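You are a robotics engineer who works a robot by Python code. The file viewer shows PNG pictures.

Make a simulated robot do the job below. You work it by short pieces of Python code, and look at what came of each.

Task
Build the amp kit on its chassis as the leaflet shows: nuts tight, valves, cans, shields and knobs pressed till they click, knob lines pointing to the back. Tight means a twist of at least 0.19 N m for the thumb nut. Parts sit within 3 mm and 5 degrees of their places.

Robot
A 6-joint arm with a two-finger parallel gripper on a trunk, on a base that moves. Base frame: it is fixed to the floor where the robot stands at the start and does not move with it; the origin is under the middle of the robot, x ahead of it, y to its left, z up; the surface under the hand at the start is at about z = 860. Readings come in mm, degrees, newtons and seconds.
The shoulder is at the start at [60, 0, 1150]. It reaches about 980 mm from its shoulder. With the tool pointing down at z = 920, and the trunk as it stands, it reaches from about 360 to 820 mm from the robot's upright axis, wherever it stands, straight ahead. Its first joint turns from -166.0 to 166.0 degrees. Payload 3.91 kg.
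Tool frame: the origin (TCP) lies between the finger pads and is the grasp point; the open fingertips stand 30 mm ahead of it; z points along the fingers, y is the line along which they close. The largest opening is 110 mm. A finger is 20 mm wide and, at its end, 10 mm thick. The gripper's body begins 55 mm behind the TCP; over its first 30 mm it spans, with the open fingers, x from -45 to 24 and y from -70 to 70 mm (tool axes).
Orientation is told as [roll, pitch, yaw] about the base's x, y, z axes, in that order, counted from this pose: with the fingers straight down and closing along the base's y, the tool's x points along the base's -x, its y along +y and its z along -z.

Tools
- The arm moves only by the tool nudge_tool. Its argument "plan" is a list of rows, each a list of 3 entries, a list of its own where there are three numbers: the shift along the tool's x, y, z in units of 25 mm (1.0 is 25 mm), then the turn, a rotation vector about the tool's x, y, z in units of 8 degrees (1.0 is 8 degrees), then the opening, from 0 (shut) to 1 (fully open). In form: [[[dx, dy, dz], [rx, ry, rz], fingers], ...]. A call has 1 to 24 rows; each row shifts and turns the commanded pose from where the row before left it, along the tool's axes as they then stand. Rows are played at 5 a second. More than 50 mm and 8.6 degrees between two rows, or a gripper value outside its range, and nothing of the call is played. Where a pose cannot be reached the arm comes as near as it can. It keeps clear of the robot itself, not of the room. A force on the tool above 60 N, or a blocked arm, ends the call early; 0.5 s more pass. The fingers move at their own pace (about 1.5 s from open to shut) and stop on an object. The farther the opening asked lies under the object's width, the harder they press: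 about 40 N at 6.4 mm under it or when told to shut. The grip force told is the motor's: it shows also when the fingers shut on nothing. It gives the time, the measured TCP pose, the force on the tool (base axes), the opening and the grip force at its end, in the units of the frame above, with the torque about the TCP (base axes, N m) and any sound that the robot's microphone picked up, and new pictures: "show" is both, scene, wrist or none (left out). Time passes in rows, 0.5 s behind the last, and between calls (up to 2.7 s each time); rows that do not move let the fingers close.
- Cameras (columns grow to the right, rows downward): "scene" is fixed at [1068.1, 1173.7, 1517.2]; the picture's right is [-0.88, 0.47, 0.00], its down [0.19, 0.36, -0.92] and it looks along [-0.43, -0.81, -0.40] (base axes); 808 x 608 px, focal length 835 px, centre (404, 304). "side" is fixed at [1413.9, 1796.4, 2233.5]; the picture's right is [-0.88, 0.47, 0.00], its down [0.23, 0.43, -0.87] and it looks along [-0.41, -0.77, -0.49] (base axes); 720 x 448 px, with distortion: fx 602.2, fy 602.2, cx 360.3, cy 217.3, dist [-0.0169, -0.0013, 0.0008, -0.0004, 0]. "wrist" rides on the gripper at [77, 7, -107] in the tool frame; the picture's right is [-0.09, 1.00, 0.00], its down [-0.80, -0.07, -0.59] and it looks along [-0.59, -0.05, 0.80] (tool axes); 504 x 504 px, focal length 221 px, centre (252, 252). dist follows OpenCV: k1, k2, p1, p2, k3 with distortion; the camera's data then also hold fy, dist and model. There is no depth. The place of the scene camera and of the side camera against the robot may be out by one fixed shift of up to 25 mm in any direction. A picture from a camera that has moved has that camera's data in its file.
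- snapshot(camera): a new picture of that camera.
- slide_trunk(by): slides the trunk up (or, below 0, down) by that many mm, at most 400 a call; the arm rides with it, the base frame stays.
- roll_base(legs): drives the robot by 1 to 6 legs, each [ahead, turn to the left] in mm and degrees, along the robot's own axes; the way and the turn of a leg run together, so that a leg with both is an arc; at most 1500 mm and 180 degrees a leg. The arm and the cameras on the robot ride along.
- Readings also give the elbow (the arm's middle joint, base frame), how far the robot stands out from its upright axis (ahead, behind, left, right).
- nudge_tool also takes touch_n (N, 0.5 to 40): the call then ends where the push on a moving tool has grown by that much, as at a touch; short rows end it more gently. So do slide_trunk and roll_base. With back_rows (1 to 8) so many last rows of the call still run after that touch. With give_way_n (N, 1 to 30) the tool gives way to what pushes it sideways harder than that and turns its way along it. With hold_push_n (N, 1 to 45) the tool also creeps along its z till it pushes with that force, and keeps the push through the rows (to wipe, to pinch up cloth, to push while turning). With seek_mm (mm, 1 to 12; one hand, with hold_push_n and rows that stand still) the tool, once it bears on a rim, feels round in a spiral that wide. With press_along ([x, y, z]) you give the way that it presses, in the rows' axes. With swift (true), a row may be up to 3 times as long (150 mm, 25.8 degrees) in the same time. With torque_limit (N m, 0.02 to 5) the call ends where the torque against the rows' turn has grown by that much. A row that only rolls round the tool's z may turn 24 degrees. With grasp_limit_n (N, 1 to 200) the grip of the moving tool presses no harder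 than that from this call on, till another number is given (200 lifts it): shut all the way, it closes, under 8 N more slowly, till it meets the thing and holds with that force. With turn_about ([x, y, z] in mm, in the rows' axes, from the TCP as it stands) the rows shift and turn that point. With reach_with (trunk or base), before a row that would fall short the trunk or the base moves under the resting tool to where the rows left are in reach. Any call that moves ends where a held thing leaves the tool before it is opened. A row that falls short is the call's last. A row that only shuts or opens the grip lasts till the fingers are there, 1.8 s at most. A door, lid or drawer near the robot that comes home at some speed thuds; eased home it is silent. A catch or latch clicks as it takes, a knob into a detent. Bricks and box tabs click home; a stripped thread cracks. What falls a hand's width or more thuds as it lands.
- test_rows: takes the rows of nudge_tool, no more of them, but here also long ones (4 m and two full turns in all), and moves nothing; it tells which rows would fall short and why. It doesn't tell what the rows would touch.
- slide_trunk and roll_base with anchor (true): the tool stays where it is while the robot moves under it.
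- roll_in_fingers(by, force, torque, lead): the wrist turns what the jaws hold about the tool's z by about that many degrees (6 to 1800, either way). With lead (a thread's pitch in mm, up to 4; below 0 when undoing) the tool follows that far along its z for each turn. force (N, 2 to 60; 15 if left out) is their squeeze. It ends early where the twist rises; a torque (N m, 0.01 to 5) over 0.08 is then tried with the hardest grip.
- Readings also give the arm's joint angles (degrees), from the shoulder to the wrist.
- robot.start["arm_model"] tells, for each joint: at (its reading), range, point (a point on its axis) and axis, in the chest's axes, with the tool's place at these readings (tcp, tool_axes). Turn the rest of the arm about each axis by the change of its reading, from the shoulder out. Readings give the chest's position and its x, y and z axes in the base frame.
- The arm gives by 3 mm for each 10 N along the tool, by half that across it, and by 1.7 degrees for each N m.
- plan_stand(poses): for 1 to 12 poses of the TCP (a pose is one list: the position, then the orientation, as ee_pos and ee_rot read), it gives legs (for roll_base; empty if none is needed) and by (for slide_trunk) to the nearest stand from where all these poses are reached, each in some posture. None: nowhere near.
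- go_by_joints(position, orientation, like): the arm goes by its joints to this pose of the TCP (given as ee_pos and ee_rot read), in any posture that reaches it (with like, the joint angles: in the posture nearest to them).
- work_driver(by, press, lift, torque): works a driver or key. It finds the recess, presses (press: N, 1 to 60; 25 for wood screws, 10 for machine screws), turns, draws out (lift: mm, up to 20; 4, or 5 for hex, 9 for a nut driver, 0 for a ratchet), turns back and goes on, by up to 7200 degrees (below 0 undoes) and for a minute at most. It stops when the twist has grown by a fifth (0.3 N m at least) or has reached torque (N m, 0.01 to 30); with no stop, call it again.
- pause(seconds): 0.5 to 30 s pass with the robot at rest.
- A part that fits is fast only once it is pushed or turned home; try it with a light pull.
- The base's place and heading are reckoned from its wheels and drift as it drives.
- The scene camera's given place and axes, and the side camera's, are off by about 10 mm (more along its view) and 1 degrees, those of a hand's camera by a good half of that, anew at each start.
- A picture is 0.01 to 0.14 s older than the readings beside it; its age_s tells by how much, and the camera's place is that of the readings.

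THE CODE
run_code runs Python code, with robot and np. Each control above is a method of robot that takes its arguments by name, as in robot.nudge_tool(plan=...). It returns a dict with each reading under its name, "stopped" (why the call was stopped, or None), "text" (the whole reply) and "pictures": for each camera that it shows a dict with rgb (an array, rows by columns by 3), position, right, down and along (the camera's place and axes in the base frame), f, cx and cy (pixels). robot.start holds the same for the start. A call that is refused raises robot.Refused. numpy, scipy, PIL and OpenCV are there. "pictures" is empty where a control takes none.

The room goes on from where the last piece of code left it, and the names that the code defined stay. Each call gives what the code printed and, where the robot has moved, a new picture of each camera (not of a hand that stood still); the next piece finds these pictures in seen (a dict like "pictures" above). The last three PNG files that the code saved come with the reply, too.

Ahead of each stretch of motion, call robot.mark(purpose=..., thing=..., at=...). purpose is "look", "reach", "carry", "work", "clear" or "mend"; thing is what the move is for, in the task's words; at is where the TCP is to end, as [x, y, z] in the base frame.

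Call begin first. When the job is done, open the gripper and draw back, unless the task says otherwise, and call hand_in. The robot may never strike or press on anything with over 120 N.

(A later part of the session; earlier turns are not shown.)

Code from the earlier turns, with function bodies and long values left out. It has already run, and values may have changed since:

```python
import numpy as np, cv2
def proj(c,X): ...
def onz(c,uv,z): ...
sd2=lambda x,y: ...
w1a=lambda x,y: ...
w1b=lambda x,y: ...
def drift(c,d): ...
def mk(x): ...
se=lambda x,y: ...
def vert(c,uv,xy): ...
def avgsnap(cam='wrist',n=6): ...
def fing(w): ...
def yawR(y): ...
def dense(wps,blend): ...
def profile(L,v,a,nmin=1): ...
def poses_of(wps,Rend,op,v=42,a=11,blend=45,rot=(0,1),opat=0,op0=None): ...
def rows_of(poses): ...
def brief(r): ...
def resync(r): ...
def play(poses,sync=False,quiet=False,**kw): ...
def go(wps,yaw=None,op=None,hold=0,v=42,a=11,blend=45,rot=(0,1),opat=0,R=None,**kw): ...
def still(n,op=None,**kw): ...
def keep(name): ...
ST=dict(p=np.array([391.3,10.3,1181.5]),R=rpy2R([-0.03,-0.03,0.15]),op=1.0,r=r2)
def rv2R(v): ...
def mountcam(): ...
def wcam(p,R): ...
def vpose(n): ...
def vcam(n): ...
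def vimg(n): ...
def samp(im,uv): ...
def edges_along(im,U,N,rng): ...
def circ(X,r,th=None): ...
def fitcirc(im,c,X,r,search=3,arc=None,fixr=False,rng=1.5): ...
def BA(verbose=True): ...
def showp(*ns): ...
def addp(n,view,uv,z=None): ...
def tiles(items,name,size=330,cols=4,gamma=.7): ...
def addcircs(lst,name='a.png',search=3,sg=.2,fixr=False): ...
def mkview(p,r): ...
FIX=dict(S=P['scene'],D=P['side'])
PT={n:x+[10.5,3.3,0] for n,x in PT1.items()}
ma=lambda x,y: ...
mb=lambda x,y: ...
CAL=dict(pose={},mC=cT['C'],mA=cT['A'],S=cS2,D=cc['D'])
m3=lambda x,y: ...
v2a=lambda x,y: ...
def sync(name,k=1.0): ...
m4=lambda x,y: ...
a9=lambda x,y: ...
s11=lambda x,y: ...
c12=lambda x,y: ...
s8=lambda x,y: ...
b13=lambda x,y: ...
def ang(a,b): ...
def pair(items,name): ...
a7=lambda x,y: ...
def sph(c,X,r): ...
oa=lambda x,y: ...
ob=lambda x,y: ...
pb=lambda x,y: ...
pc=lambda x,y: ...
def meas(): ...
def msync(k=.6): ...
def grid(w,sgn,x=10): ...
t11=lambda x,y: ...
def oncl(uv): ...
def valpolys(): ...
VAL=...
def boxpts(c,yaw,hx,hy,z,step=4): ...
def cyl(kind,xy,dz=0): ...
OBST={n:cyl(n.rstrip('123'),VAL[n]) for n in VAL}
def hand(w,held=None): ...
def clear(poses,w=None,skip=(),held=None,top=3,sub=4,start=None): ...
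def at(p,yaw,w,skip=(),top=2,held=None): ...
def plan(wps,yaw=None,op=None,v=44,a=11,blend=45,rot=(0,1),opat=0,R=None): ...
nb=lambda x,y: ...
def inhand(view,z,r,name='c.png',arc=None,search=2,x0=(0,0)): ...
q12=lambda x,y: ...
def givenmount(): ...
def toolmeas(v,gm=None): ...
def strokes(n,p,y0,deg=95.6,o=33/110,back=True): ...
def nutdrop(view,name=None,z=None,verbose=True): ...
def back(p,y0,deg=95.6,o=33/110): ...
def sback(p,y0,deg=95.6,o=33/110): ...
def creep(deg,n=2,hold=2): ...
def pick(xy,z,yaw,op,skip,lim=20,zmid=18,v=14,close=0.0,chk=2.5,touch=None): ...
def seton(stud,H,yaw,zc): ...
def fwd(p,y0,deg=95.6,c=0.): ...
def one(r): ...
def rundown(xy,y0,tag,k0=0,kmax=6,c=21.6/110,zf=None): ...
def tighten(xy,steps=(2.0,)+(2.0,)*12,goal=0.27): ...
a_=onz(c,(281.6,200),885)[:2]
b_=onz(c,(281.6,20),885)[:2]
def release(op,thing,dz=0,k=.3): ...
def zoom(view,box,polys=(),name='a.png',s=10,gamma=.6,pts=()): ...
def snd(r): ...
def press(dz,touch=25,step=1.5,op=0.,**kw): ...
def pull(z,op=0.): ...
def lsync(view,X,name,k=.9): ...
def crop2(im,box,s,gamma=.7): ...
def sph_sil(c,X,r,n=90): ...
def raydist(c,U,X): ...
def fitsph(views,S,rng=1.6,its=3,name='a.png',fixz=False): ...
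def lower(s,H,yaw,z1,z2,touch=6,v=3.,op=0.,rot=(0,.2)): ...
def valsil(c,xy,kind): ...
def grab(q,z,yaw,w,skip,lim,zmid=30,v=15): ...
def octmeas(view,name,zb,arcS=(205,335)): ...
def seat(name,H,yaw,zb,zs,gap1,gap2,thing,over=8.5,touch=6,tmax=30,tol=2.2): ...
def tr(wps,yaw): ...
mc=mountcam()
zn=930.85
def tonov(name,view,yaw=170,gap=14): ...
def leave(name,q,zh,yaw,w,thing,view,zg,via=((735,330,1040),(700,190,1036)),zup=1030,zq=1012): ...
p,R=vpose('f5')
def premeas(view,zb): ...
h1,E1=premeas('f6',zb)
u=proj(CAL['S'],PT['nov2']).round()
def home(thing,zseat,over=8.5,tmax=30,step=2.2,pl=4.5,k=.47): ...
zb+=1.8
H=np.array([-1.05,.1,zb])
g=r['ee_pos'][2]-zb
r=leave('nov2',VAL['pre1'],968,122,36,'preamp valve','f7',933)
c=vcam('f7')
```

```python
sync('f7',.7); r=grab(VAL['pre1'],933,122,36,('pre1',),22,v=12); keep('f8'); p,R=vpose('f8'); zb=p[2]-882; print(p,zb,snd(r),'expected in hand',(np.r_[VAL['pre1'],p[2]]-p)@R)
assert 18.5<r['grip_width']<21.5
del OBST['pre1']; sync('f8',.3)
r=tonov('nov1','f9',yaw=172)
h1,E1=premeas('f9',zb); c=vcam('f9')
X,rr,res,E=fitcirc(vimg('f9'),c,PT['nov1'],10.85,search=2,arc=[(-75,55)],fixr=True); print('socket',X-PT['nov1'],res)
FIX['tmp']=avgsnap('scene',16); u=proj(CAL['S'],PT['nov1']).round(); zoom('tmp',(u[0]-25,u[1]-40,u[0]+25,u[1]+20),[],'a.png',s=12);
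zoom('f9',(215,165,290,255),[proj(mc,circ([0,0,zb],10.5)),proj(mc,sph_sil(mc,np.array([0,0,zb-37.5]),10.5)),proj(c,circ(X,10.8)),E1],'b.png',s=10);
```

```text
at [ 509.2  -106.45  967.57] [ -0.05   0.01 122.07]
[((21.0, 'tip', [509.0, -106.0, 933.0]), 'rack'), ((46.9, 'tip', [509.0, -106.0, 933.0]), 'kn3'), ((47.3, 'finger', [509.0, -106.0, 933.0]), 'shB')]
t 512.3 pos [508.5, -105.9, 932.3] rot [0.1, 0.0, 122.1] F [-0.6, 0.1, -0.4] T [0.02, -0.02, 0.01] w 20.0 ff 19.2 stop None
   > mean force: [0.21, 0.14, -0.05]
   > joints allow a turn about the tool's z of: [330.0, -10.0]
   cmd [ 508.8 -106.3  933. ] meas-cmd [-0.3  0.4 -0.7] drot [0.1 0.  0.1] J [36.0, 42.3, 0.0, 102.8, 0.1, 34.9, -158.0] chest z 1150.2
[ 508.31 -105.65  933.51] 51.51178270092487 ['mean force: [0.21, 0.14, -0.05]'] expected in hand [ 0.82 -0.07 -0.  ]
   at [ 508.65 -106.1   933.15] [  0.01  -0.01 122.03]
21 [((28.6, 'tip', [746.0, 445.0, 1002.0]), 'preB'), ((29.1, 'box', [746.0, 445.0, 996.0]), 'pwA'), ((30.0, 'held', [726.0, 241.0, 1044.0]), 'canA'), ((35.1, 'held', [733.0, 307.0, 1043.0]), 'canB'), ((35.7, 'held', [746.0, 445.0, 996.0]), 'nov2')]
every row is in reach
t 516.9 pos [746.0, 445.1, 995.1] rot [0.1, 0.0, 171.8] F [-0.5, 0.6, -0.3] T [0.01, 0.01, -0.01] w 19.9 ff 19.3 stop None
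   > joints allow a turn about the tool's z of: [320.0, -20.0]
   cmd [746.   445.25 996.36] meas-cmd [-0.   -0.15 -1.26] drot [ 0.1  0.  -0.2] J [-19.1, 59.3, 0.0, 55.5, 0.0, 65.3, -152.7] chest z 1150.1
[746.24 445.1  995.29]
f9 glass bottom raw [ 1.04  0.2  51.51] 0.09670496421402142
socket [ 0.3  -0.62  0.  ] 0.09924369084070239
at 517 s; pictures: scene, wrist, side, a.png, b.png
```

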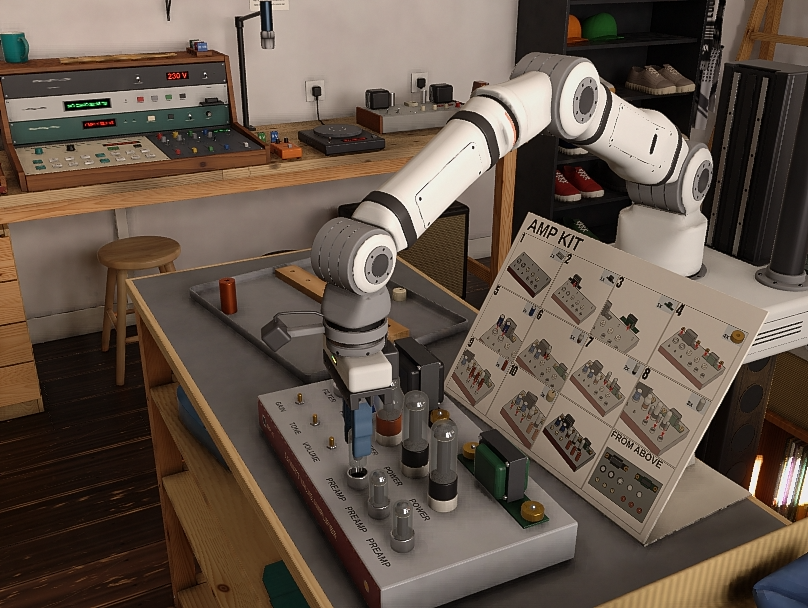

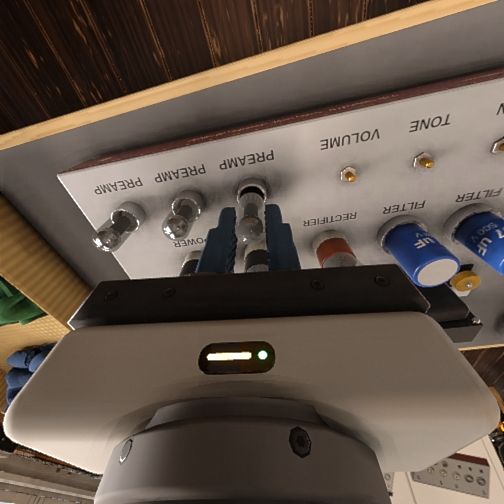

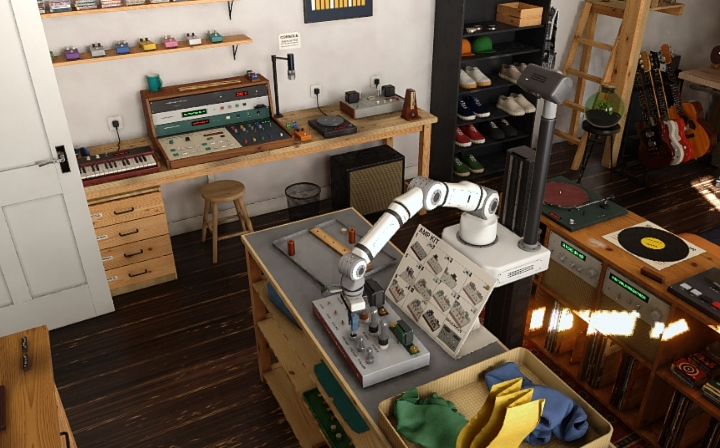

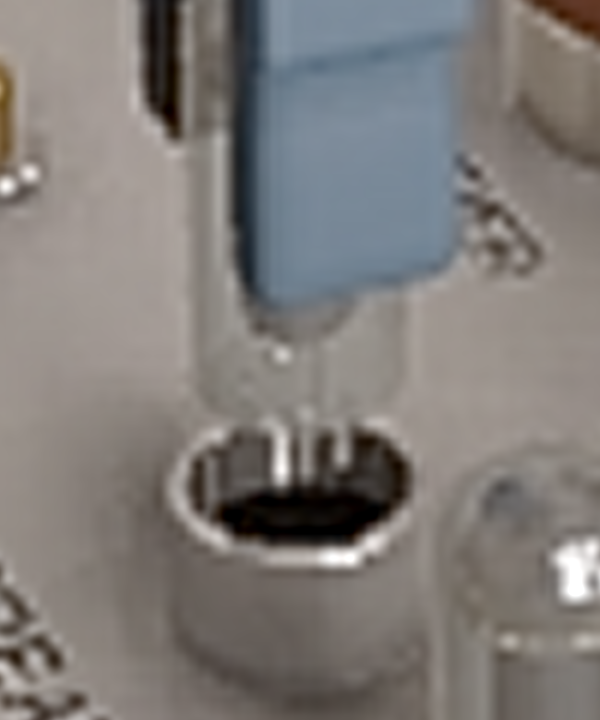

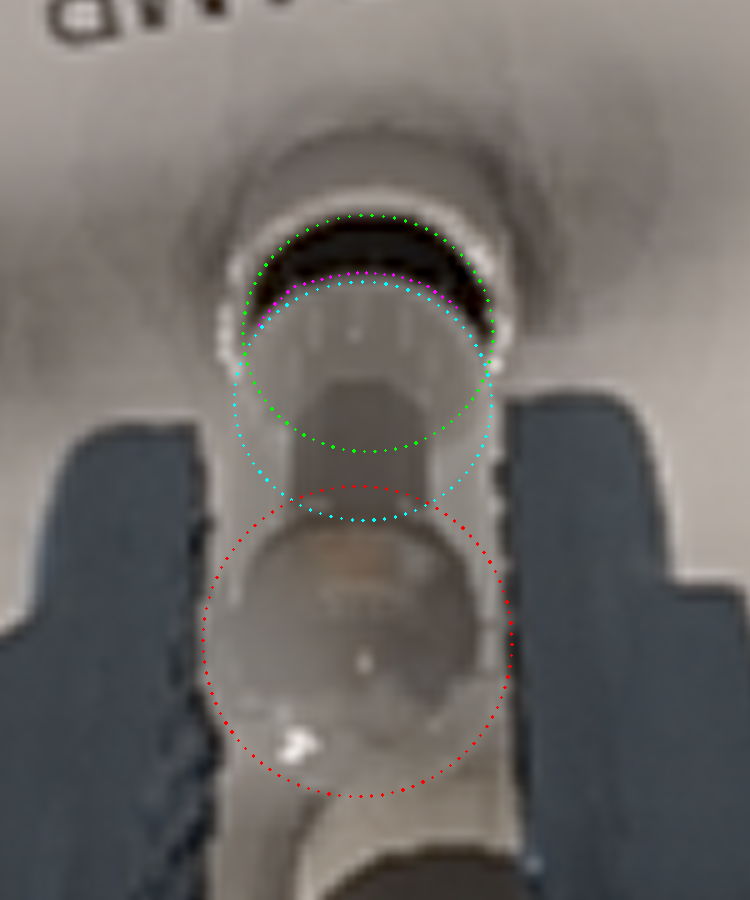

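```python
lsync('f9',X,'nov1',.85); zb+=1.5; H=np.array([-.2,.15,zb])
r,T=lower(PT['nov1'],H,172,zn+zb+9,zn+zb-5,touch=6); g=r['ee_pos'][2]-zb; print('glass bottom',g)
if r['stopped'] is None and g<929.3 and r['contact_force'][2]<4.5: r=home('preamp valve',922+zb,over=7,tmax=20,step=1.8,pl=3.3,k=.57)
```

```text
at [745.95 445.65 995.45] [  0.06  -0.04 171.91]
t 518.6 pos [747.1, 444.0, 980.8] rot [0.1, 0.0, 171.8] F [-1.2, -0.5, 3.7] T [-0.03, 0.03, -0.04] w 19.9 ff 18.7 stop None
   > joints allow a turn about the tool's z of: [320.0, -20.0]
   cmd [746.22 445.37 978.86] meas-cmd [ 0.88 -1.37  1.94] drot [ 0.1  0.  -0.2] J [-19.0, 60.5, 0.0, 55.5, -0.1, 64.1, -152.7] chest z 1149.4
   target [746.22 445.37] []
glass bottom 927.7882172990751
  t 520.3 pos [746.3, 445.6, 975.3] [-0.1, 0.1, 171.9] F [-1.4, 0.2, 12.0] T [-0.04, 0.07, 0.0] w 19.9  ['heard: snap']
   gap 0.3
  pull t 521.4 pos [746.6, 445.7, 975.4] cmd z 976.7 F [-0.6, -0.8, -3.6] w 19.9  ['mean force: [-0.33, 0.39, -3.13]']
at 521 s; pictures: scene, wrist, side
```

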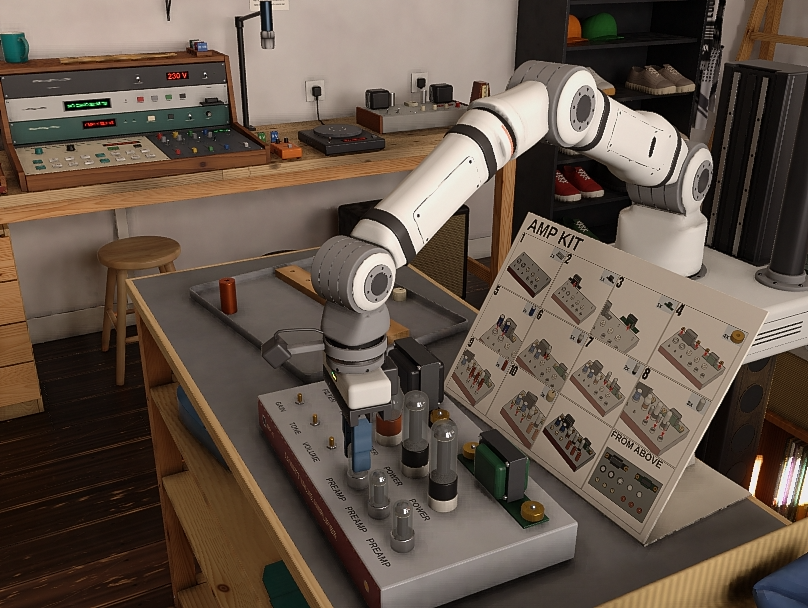

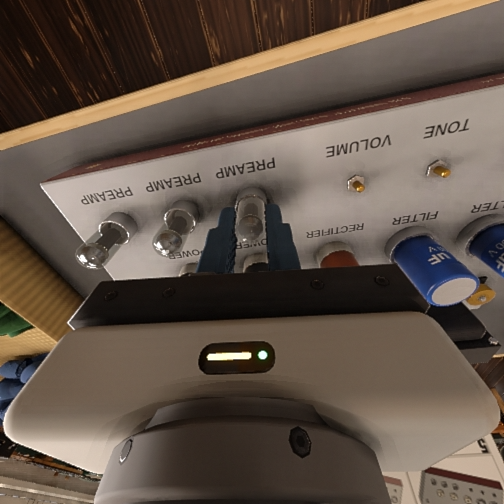

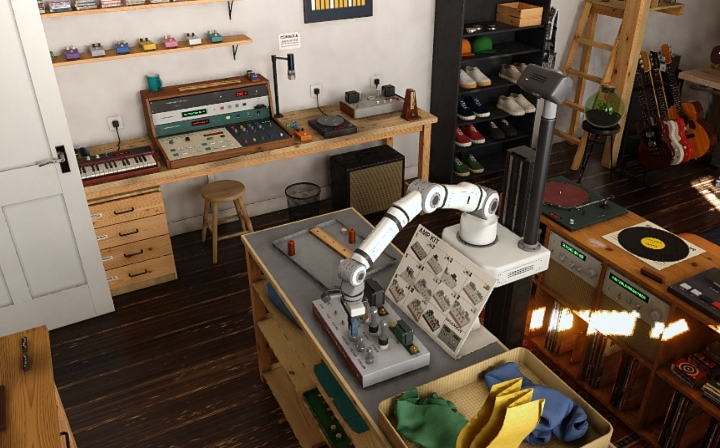

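```python
r=release(33/110,'preamp valve',dz=-1.2,k=.3)
OBST['preA']=cyl('pre',PT['nov1'],41)
for k in('shA','shB','shC'): OBST[k]=cyl('sh',PT[k])
r=leave('nov1',PT['shC'][:2],964,140,44,'valve shield','g0',922.5,via=((733,330,1036),(690,190,1030)),zq=1005)
```

```text
t 522.3 pos [747.4, 444.4, 976.8] yaw [0.1, -0.2, 172.0] F [0.4, -0.1, -0.3] Tz -0.01 w 33.0 ff 0.0  []
   cmd [746.22 445.37 975.53] [  0.   0. 172.]
   meas [747.26 443.95 977.02] [  0.13  -0.21 171.95] err [ 1.04 -1.41  1.49]
16 [((5.8, 'tip', [747.0, 445.0, 1001.0]), 'preA'), ((10.0, 'tip', [549.0, 44.0, 964.0]), 'shC'), ((14.3, 'box', [747.0, 445.0, 978.0]), 'pwA'), ((18.5, 'finger', [747.0, 445.0, 978.0]), 'preB'), ((24.7, 'tip', [687.0, 194.0, 1029.0]), 'canA')]
every row is in reach
t 525.8 pos [548.6, 44.3, 963.2] rot [-0.2, 0.0, 140.5] F [-0.5, 0.3, -0.7] T [0.01, 0.02, 0.01] w 43.9 ff 0.0 stop None
   > joints allow a turn about the tool's z of: [330.0, -10.0]
   cmd [548.68  43.92 964.  ] meas-cmd [-0.08  0.38 -0.8 ] drot [-0.2  0.   0.5] J [19.4, 36.0, 0.0, 109.4, 0.3, 34.4, -159.9] chest z 1150.1
[549.26  43.75 963.27] {'kn1': array([493., 189.]), 'kn2': array([782., -31.]), 'kn3': array([321., 126.]), 'shA': array([-6543., 25472.]), 'shB': array([661., 100.]), 'shC': array([252., 214.])}
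at 526 s; pictures: scene, wrist, side
```

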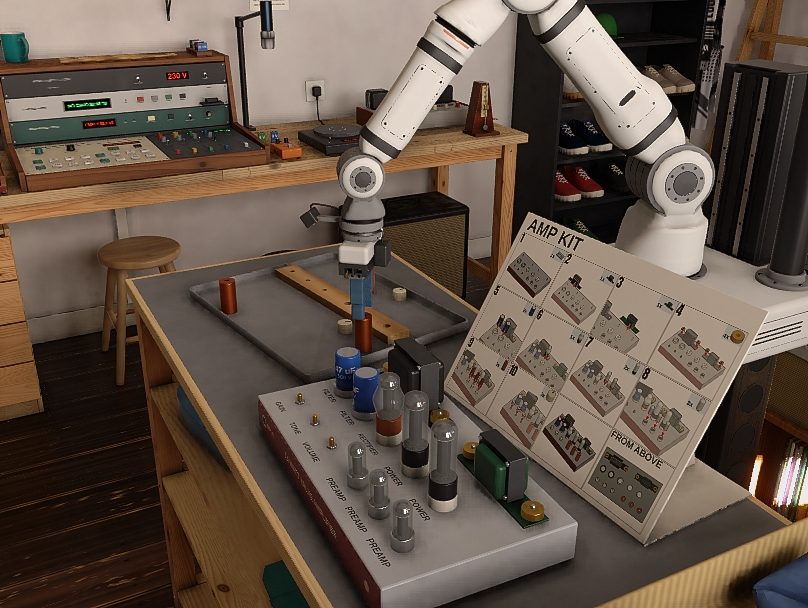

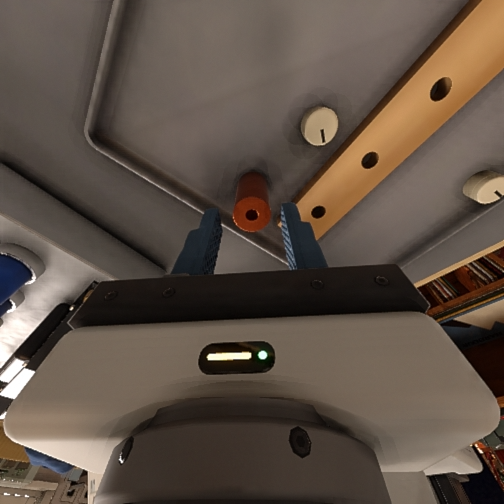

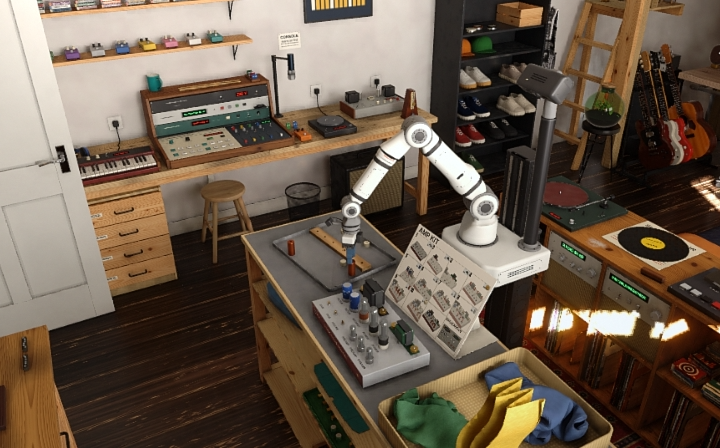

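```python
addcircs([('g0','shC'),('g0','kn3')],'a.png',search=3); BA(False); print(vpose('g0')[0]); showp('shC')
sync('g0',.7); r=grab(PT['shC'][:2],923,140,44,('shC',),25,v=12); keep('g1')
def pose_by(view,names):
    addcircs([(view,n) for n in names],'b.png',search=2); BA(False); return vpose(view)
p,R=pose_by('g1',['kn3','shC']); zt=p[2]-PT['shC'][2]; zb=p[2]-864.5; print(p,zt,zb,snd(r),'expected in hand',(np.r_[PT['shC'][:2],p[2]]-p)@R)
H=inhand('g1',zt,14.6); Hh=inhand('g1',zt,4.5,name='a.png')
```

```text
g0 shC [547.84  44.95 925.47] d [-0.84  1.03] r 14.94 res 0.21
g0 kn3 [548.24 -31.42 881.8 ] d [-0.73  0.57] r 12.93 res 0.10
[549.76  43.15 962.71]
shC [548.64  44.   925.54] sd [0.15 0.2  0.49] ['S', 'v0', 'D', 'v1', 'm0', 'v2', 'n0', 'n7', 'n6', 'c0', 'f0', 'g0']
   at [549.44  43.38 963.1 ] [ -0.15   0.04 140.27]
[((15.1, 'tip', [549.0, 44.0, 923.0]), 'rack'), ((35.3, 'tip', [549.0, 44.0, 923.0]), 'kn3'), ((114.2, 'body', [549.0, 44.0, 923.0]), 'chassis')]
t 528.5 pos [549.9, 44.6, 925.0] rot [-0.1, 0.0, 139.9] F [-0.3, 0.1, -0.2] T [0.0, 0.01, 0.0] w 28.2 ff 23.0 stop None
   > mean force: [0.02, -0.07, 0.01]
   > joints allow a turn about the tool's z of: [330.0, -10.0]
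   cmd [548.64  44.   923.  ] meas-cmd [1.26 0.6  2.  ] drot [-0.1  0.  -0.1] J [19.4, 40.4, 0.0, 109.6, 0.3, 29.9, -159.4] chest z 1150.0
g1 kn3 [549.35 -32.07 881.86] d [ 0.41 -0.11] r 12.90 res 0.08
g1 shC [549.06  44.26 925.54] d [0.42 0.26] r 14.66 res 0.20
[549.09  43.6  923.17] -2.37291898277158 58.66648858642202 ['mean force: [0.02, -0.07, 0.01]'] expected in hand [-0.61 -0.11 -0.  ]
   in hand [-0.6  -0.16 -2.37] r 14.62 res 0.24
   in hand [-1.02 -0.39 -2.37] r 4.66 res 0.08
at 529 s; pictures: scene, wrist, side, b.png, c.png, a.png
```

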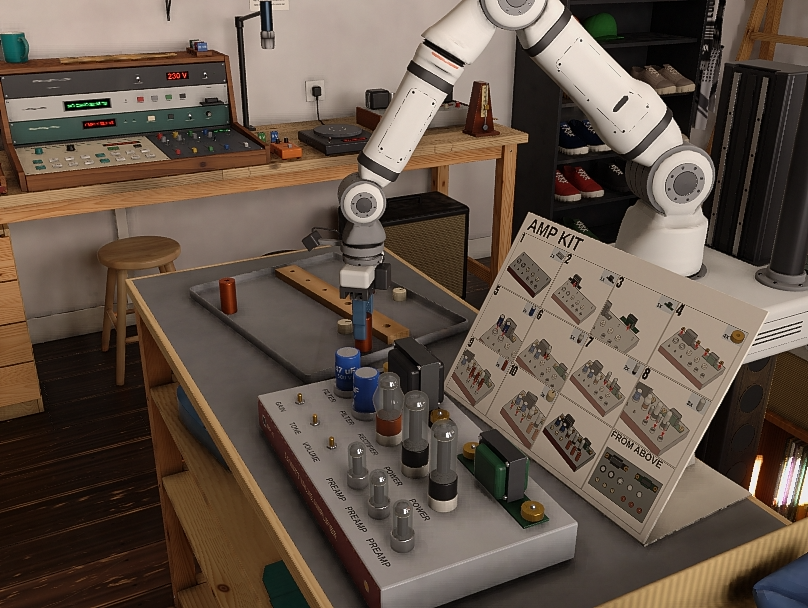

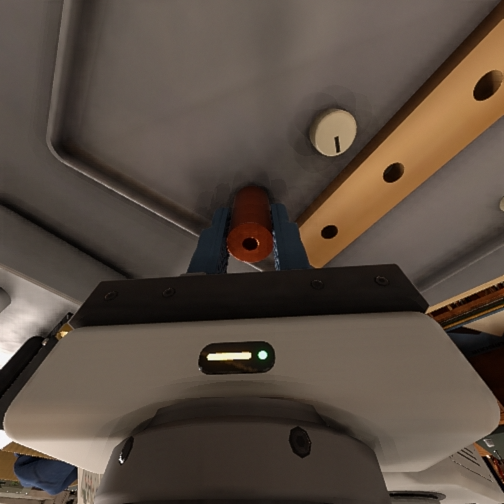

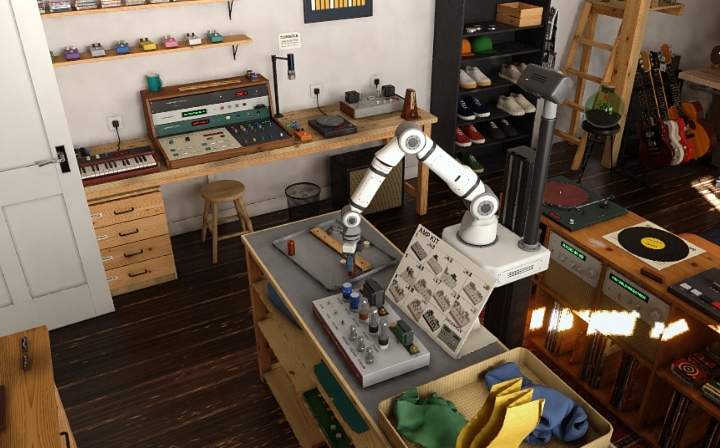

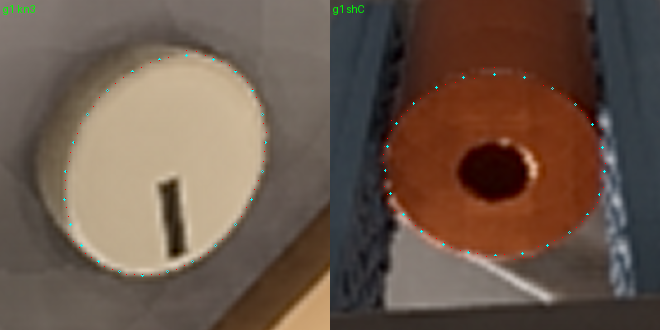

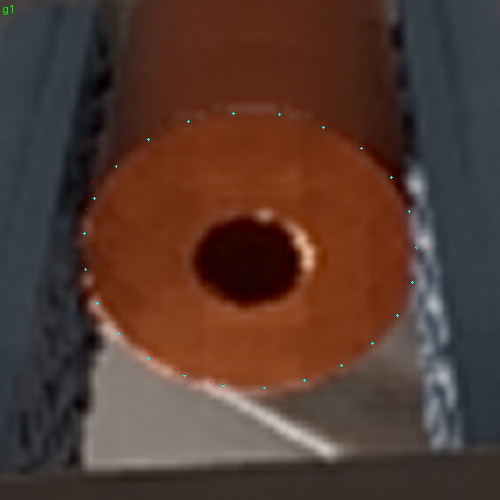

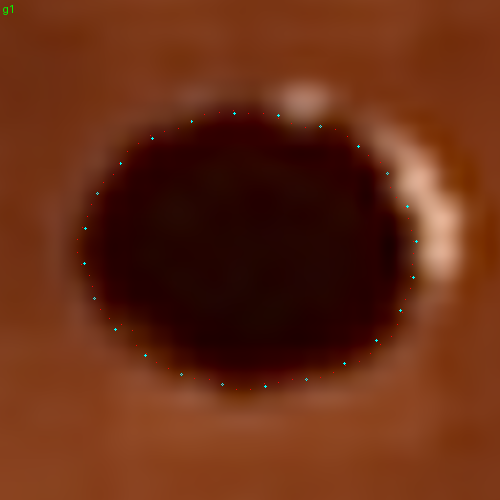

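```python
del OBST['shC']; sync('g1',.3)
def tosh(name,view,yaw,skip,zl=1005):
    s=PT[name]; p0=ST['p'].copy()
    robot.mark(purpose='carry',thing='valve shield',at=[float(s[0]),float(s[1]),float(915+zb)])
    ps=plan([[p0[0],p0[1],zl],[728,215,1056],[s[0],s[1]-15,1058],[s[0],s[1],1050],[s[0],s[1],972+zb+6]],yaw=yaw,op=0.,v=46,a=10,blend=30,rot=(.15,.85))
    cl=clear(ps,w=29.5,held=(14.8,zb),skip=skip,top=5); print(len(ps),cl)
    t=robot.test_rows(plan=rows_of(ps[:24]))['text']; print(t)
    assert 'every row' in t and cl[0][0][0]>7
    r=play(ps); keep(view); print(vpose(view)[0]); return r
r=tosh('nov3','g2',170,('preC',))
c=vcam('g2')
FIX['tmp']=avgsnap('scene',16); u=proj(CAL['S'],PT['nov3']).round(); zoom('tmp',(u[0]-30,u[1]-90,u[0]+30,u[1]+20),[],'a.png',s=9);
zoom('g2',(215,140,400,255),[proj(mc,circ([-.7,-.1,zb],14.7))]+[proj(c,circ(PT[k],12.5)) for k in('nov3','nov2','nov1')]+[proj(c,circ([*PT['nov3'][:2],915],12.5))],'b.png',s=7);
```

```text
at [548.78  43.88 923.05] [ -0.04   0.01 139.96]
20 [((20.2, 'tip', [549.0, 44.0, 924.0]), 'rack'), ((26.6, 'held', [742.0, 421.0, 1057.0]), 'preA'), ((27.0, 'held', [746.0, 487.0, 1058.0]), 'preB'), ((29.3, 'held', [701.0, 190.0, 1048.0]), 'canA'), ((31.9, 'held', [740.0, 389.0, 1057.0]), 'rectA')]
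every row is in reach
t 533.0 pos [751.4, 565.2, 1036.0] rot [0.0, 0.0, 169.9] F [-0.1, -0.3, -0.2] T [0.03, 0.01, 0.0] w 28.2 ff 22.3 stop None
   > joints allow a turn about the tool's z of: [310.0, -30.0]
   cmd [ 750.28  565.23 1036.67] meas-cmd [ 1.12 -0.03 -0.67] drot [ 0.   0.  -0.1] J [-27.4, 74.7, 0.0, 17.7, 0.0, 87.6, -142.4] chest z 1150.0
[ 751.26  565.15 1036.35]
at 533 s; pictures: scene, wrist, side, a.png, b.png
```

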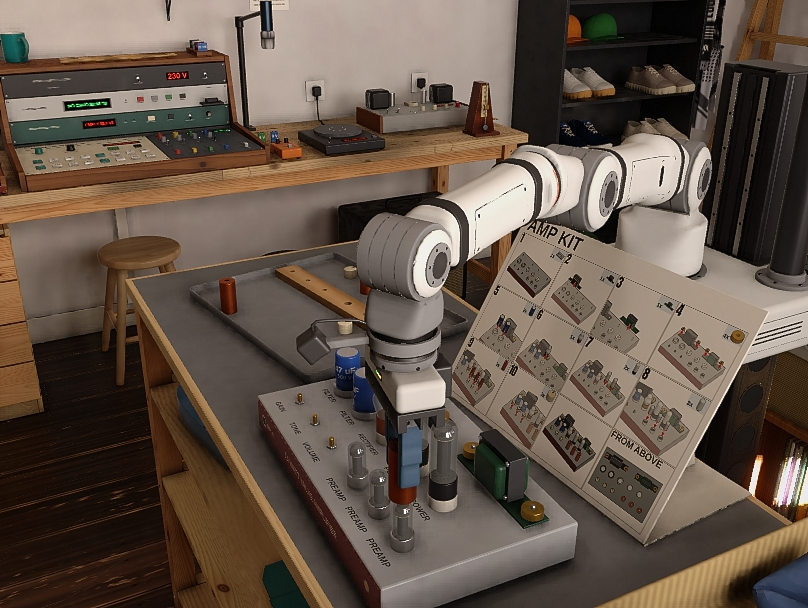

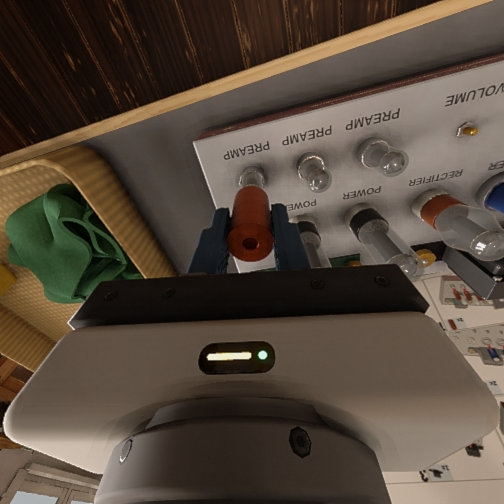

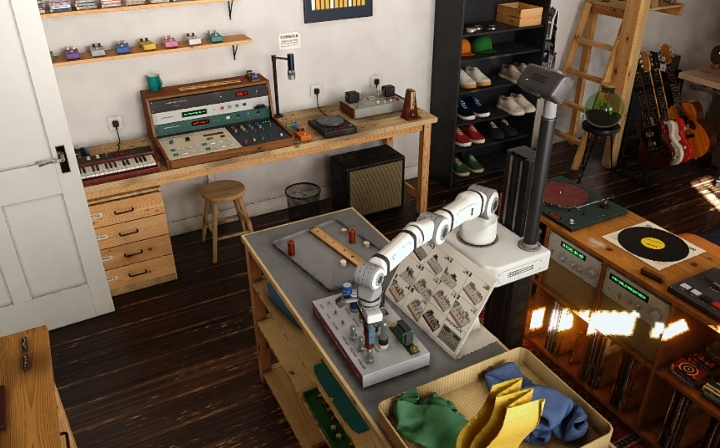

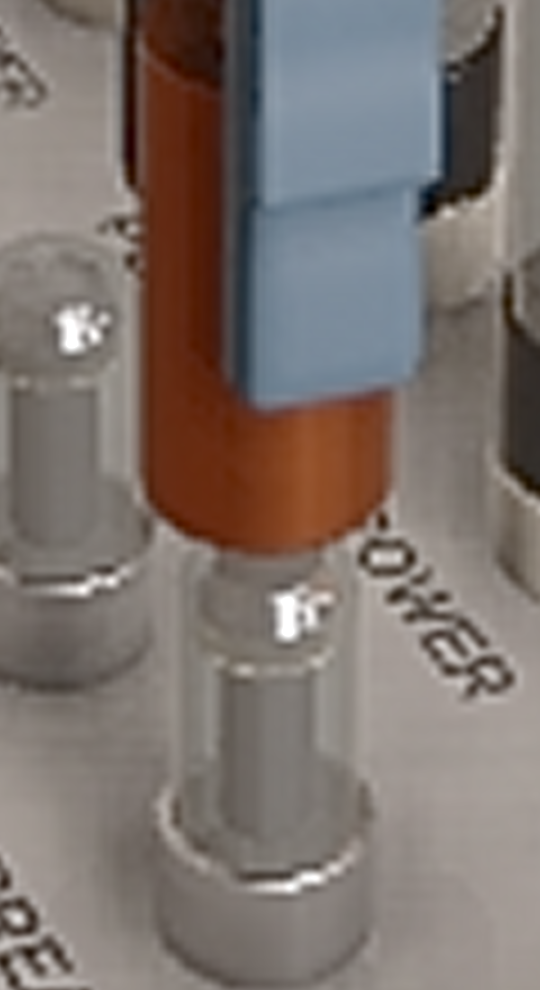

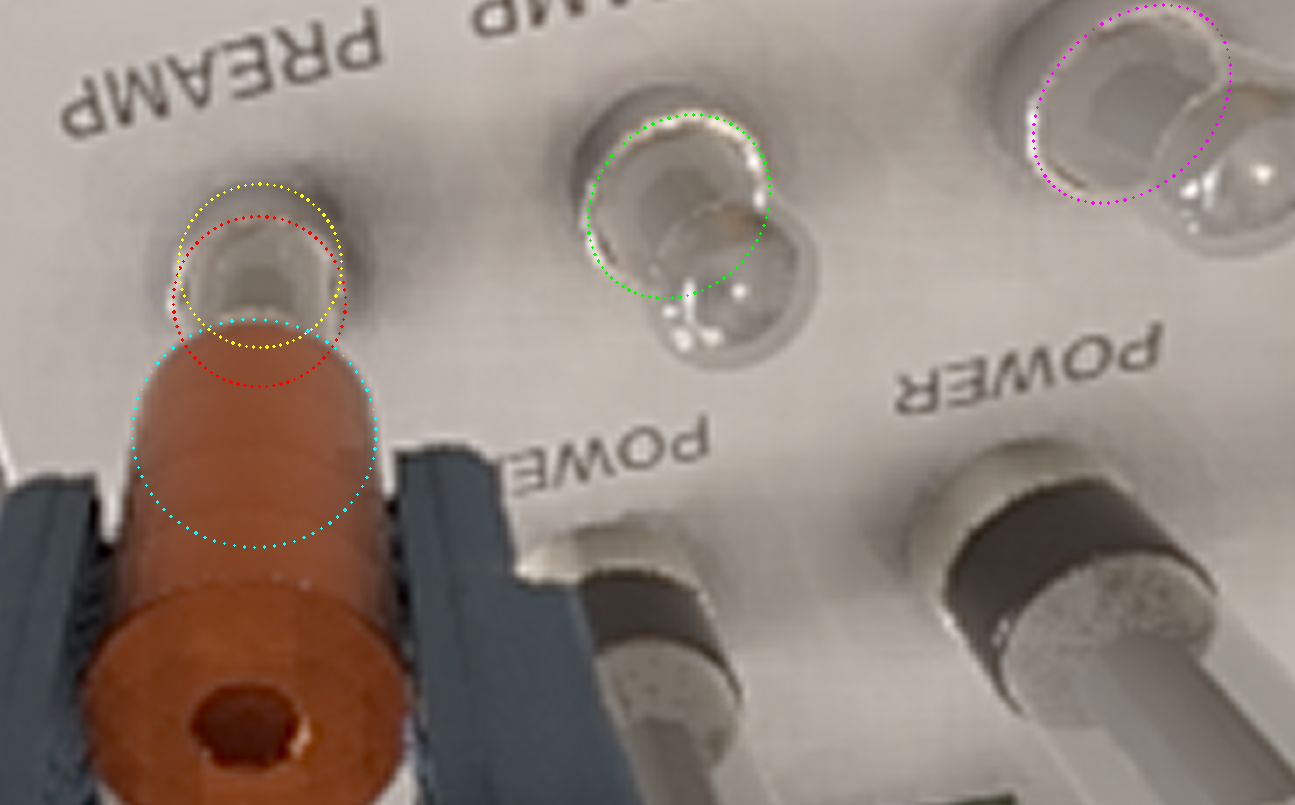

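```python
X=PT['nov3']+[.05,.35,0]; lsync('g2',X,'nov3',.85); H=np.array([-.7,-.1,zb])
def lower2(s,H,yaw,zs_,touch=5,v=5.):
    T=np.array([s[0],s[1],0])-yawR(yaw)@np.array([H[0],H[1],0]); T[2]=0
    ps=poses_of([T+[0,0,zs_[0]],T+[0,0,zs_[1]]],yawR(yaw),0.,v=v,a=2.5,blend=.7,rot=(0,.2))[:-1]
    ps+=[(T+[0,0,z],yawR(yaw),0.) for z in np.linspace(zs_[1],zs_[2],int(np.ceil((zs_[1]-zs_[2])/2.5))+1)]
    r=play(ps,touch_n=touch); print('   rows',len(ps),'target',T[:2],snd(r))
    if r['stopped']: ST['p']=np.array([T[0],T[1],r['ee_pos'][2]-.45*r['contact_force'][2]]); ST['R']=yawR(yaw)
    return r,T
r,T=lower2(PT['nov3'],H,170,[972+zb+2,934+zb,925+zb]); print('shield bottom',r['ee_pos'][2]-zb)
```

```text
at [ 751.07  564.86 1036.4 ] [ -0.01   0.   169.95]
t 536.4 pos [751.3, 566.3, 981.9] rot [0.0, -0.1, 169.9] F [0.5, -0.1, -0.3] T [0.01, 0.01, 0.02] w 28.2 ff 22.8 stop None
   > joints allow a turn about the tool's z of: [310.0, -30.0]
   cmd [750.95 565.01 983.67] meas-cmd [ 0.35  1.29 -1.77] drot [ 0.  -0.1 -0.1] J [-27.4, 75.3, 0.0, 24.7, 0.0, 80.1, -142.4] chest z 1150.0
   rows 15 target [750.95 565.01] []
shield bottom 923.233511413578
at 536 s; pictures: scene, wrist, side
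```

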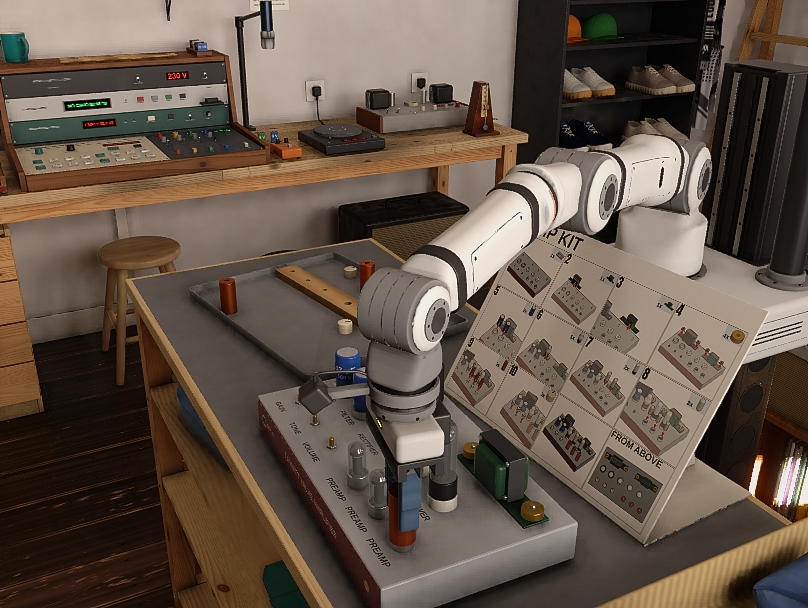

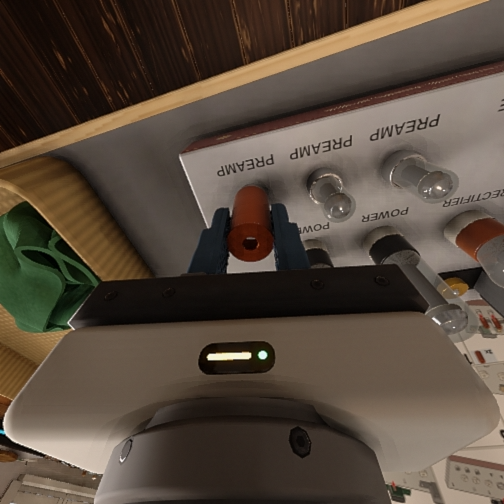

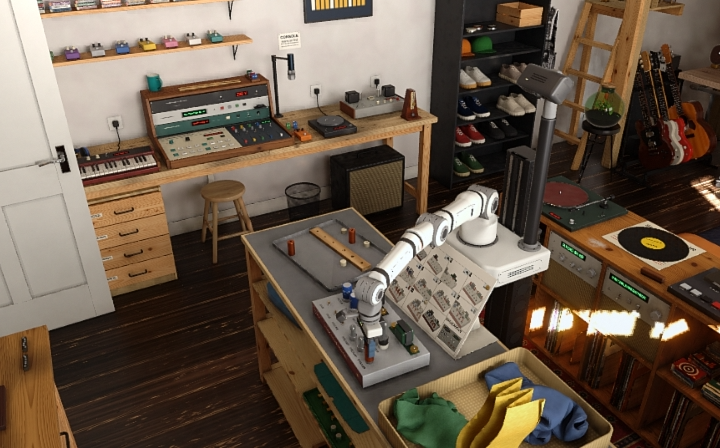

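```python
r=home('valve shield',915+zb,over=7,tmax=20,step=2,pl=3.3,k=.6)
FIX['tmp']=avgsnap('scene',8); u=proj(CAL['S'],PT['nov3']).round(); zoom('tmp',(u[0]-40,u[1]-50,u[0]+30,u[1]+25),[],'a.png',s=9);
```

```text
t 538.5 pos [750.4, 565.2, 972.1] [-0.1, 0.0, 169.8] F [0.7, 0.4, 10.5] T [-0.05, 0.06, -0.05] w 28.2  ['heard: snap']
   gap -1.6
  pull t 539.6 pos [750.5, 565.3, 972.1] cmd z 974.9 F [-2.9, -1.0, -5.5] w 28.1  ['mean force: [-2.51, -0.87, -5.07]']
at 540 s; pictures: scene, wrist, side, a.png
```

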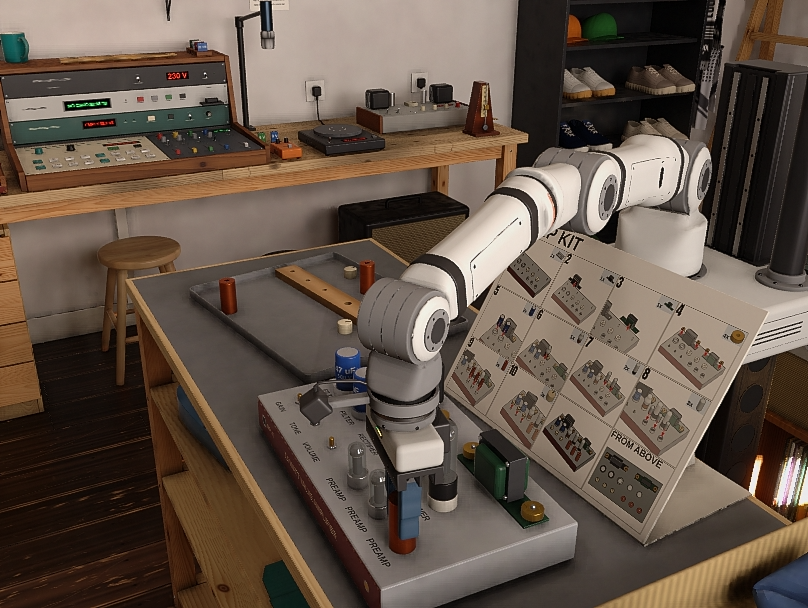

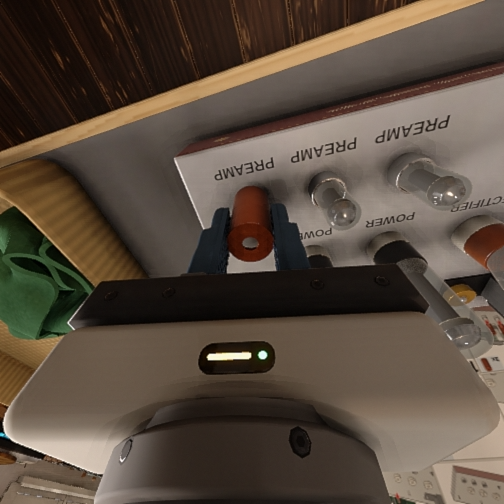

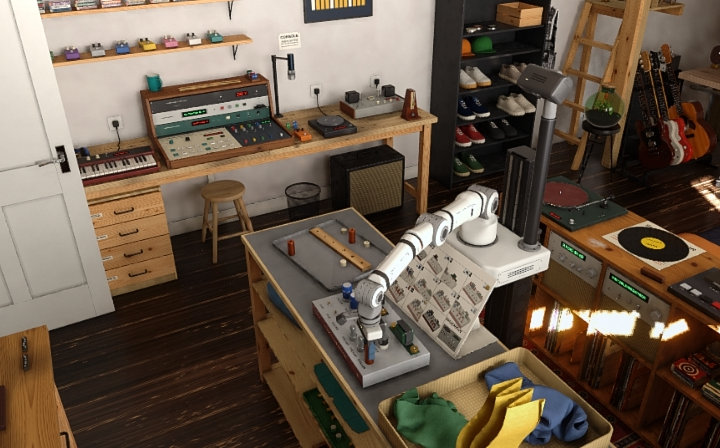

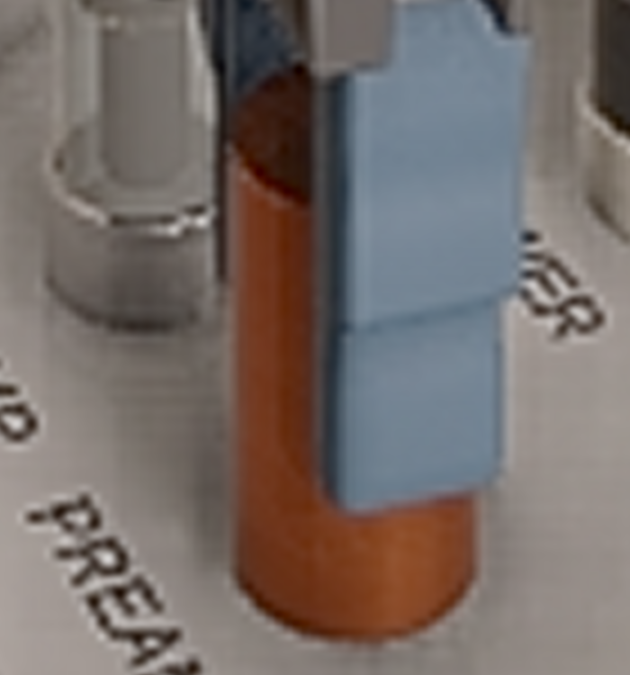

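```python
r=release(41/110,'valve shield',dz=-1.5,k=.3)
del OBST['preC']; OBST['shieldC']=cyl('sh',PT['nov3'],50)
r=leave('nov3',PT['shA'][:2],964,128,44,'valve shield','g3',923,via=((738,330,1036),(728,150,1030)),zup=1034,zq=1000)
```

```text
t 540.3 pos [752.0, 566.0, 975.4] yaw [0.0, -0.1, 169.8] F [-0.3, 0.6, 0.3] Tz -0.02 w 40.9 ff 0.1  []
   cmd [750.95 565.01 973.45] [  0.   0. 170.]
   meas [751.69 566.54 974.51] [ -0.01  -0.09 169.84] err [0.73 1.53 1.06]
22 [((4.4, 'tip', [751.0, 564.0, 1007.0]), 'shieldC'), ((10.0, 'tip', [704.0, -207.0, 964.0]), 'shA'), ((14.1, 'finger', [751.0, 565.0, 976.0]), 'preB'), ((21.4, 'box', [751.0, 565.0, 976.0]), 'pwB'), ((21.7, 'tip', [751.0, 565.0, 976.0]), 'nov2')]
every row is in reach
t 545.1 pos [704.0, -208.6, 963.3] rot [0.0, 0.2, 128.2] F [0.1, 0.0, -0.2] T [-0.05, 0.03, 0.01] w 44.5 ff 0.0 stop None
   > joints allow a turn about the tool's z of: [330.0, -10.0]
   cmd [ 703.77 -207.13  964.  ] meas-cmd [ 0.23 -1.47 -0.7 ] drot [0.  0.2 0.2] J [33.6, 72.2, 0.0, 34.2, 0.0, 73.5, -161.6] chest z 1150.1
[ 703.37 -208.72  962.94] {'kn1': array([381., 342.]), 'kn2': array([462., 277.]), 'kn3': array([273., 337.]), 'shA': array([250., 215.]), 'shB': array([414., 344.])}
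at 545 s; pictures: scene, wrist, side
```

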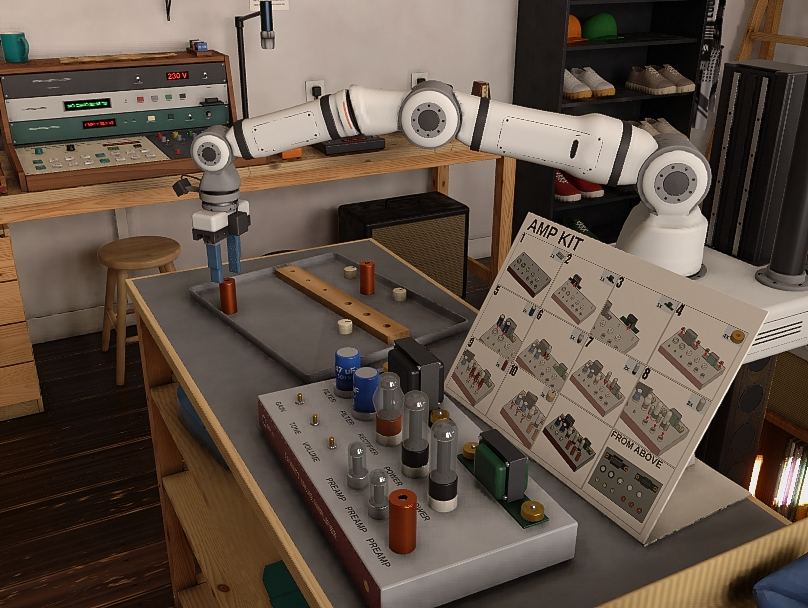

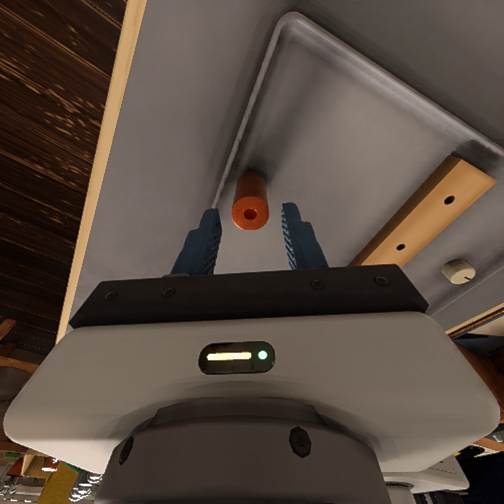

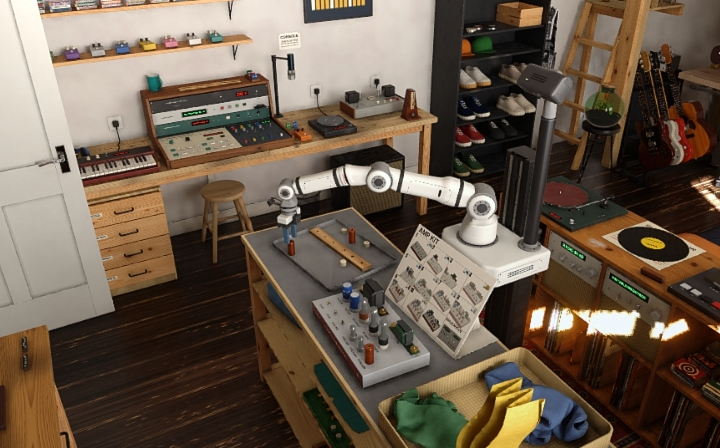

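```python
addcircs([('g3','shA'),('g3','kn2')],'b.png',search=3); BA(False); print(vpose('g3')[0]); showp('shA')
u=(b_-a_)/np.linalg.norm(b_-a_)
pol=[]
for z in(872,878,884,890):
    m=(onz(vcam('q0'),(284,200),z)[:2],onz(vcam('q0'),(284,20),z)[:2]); L=np.array([[*(m[0]+(m[1]-m[0])*t),z] for t in np.linspace(0,2,60)])
    pol.append(proj(vcam('g3'),L))
zoom('g3',(330,30,470,150),pol,'a.png',s=6);
```

```text
g3 shA [ 703.46 -208.18  925.51] d [-0.31 -1.04] r 14.32 res 0.10
g3 kn2 [ 433.78 -260.11  881.86] d [-0.28 -0.84] r 12.90 res 0.22
[ 703.65 -207.99  963.04]
shA [ 703.74 -207.32  925.48] sd [0.25 0.27 0.49] ['S', 'D', 'm0', 'm1', 'e0', 'g3']
at 545 s; pictures: b.png, a.png
```

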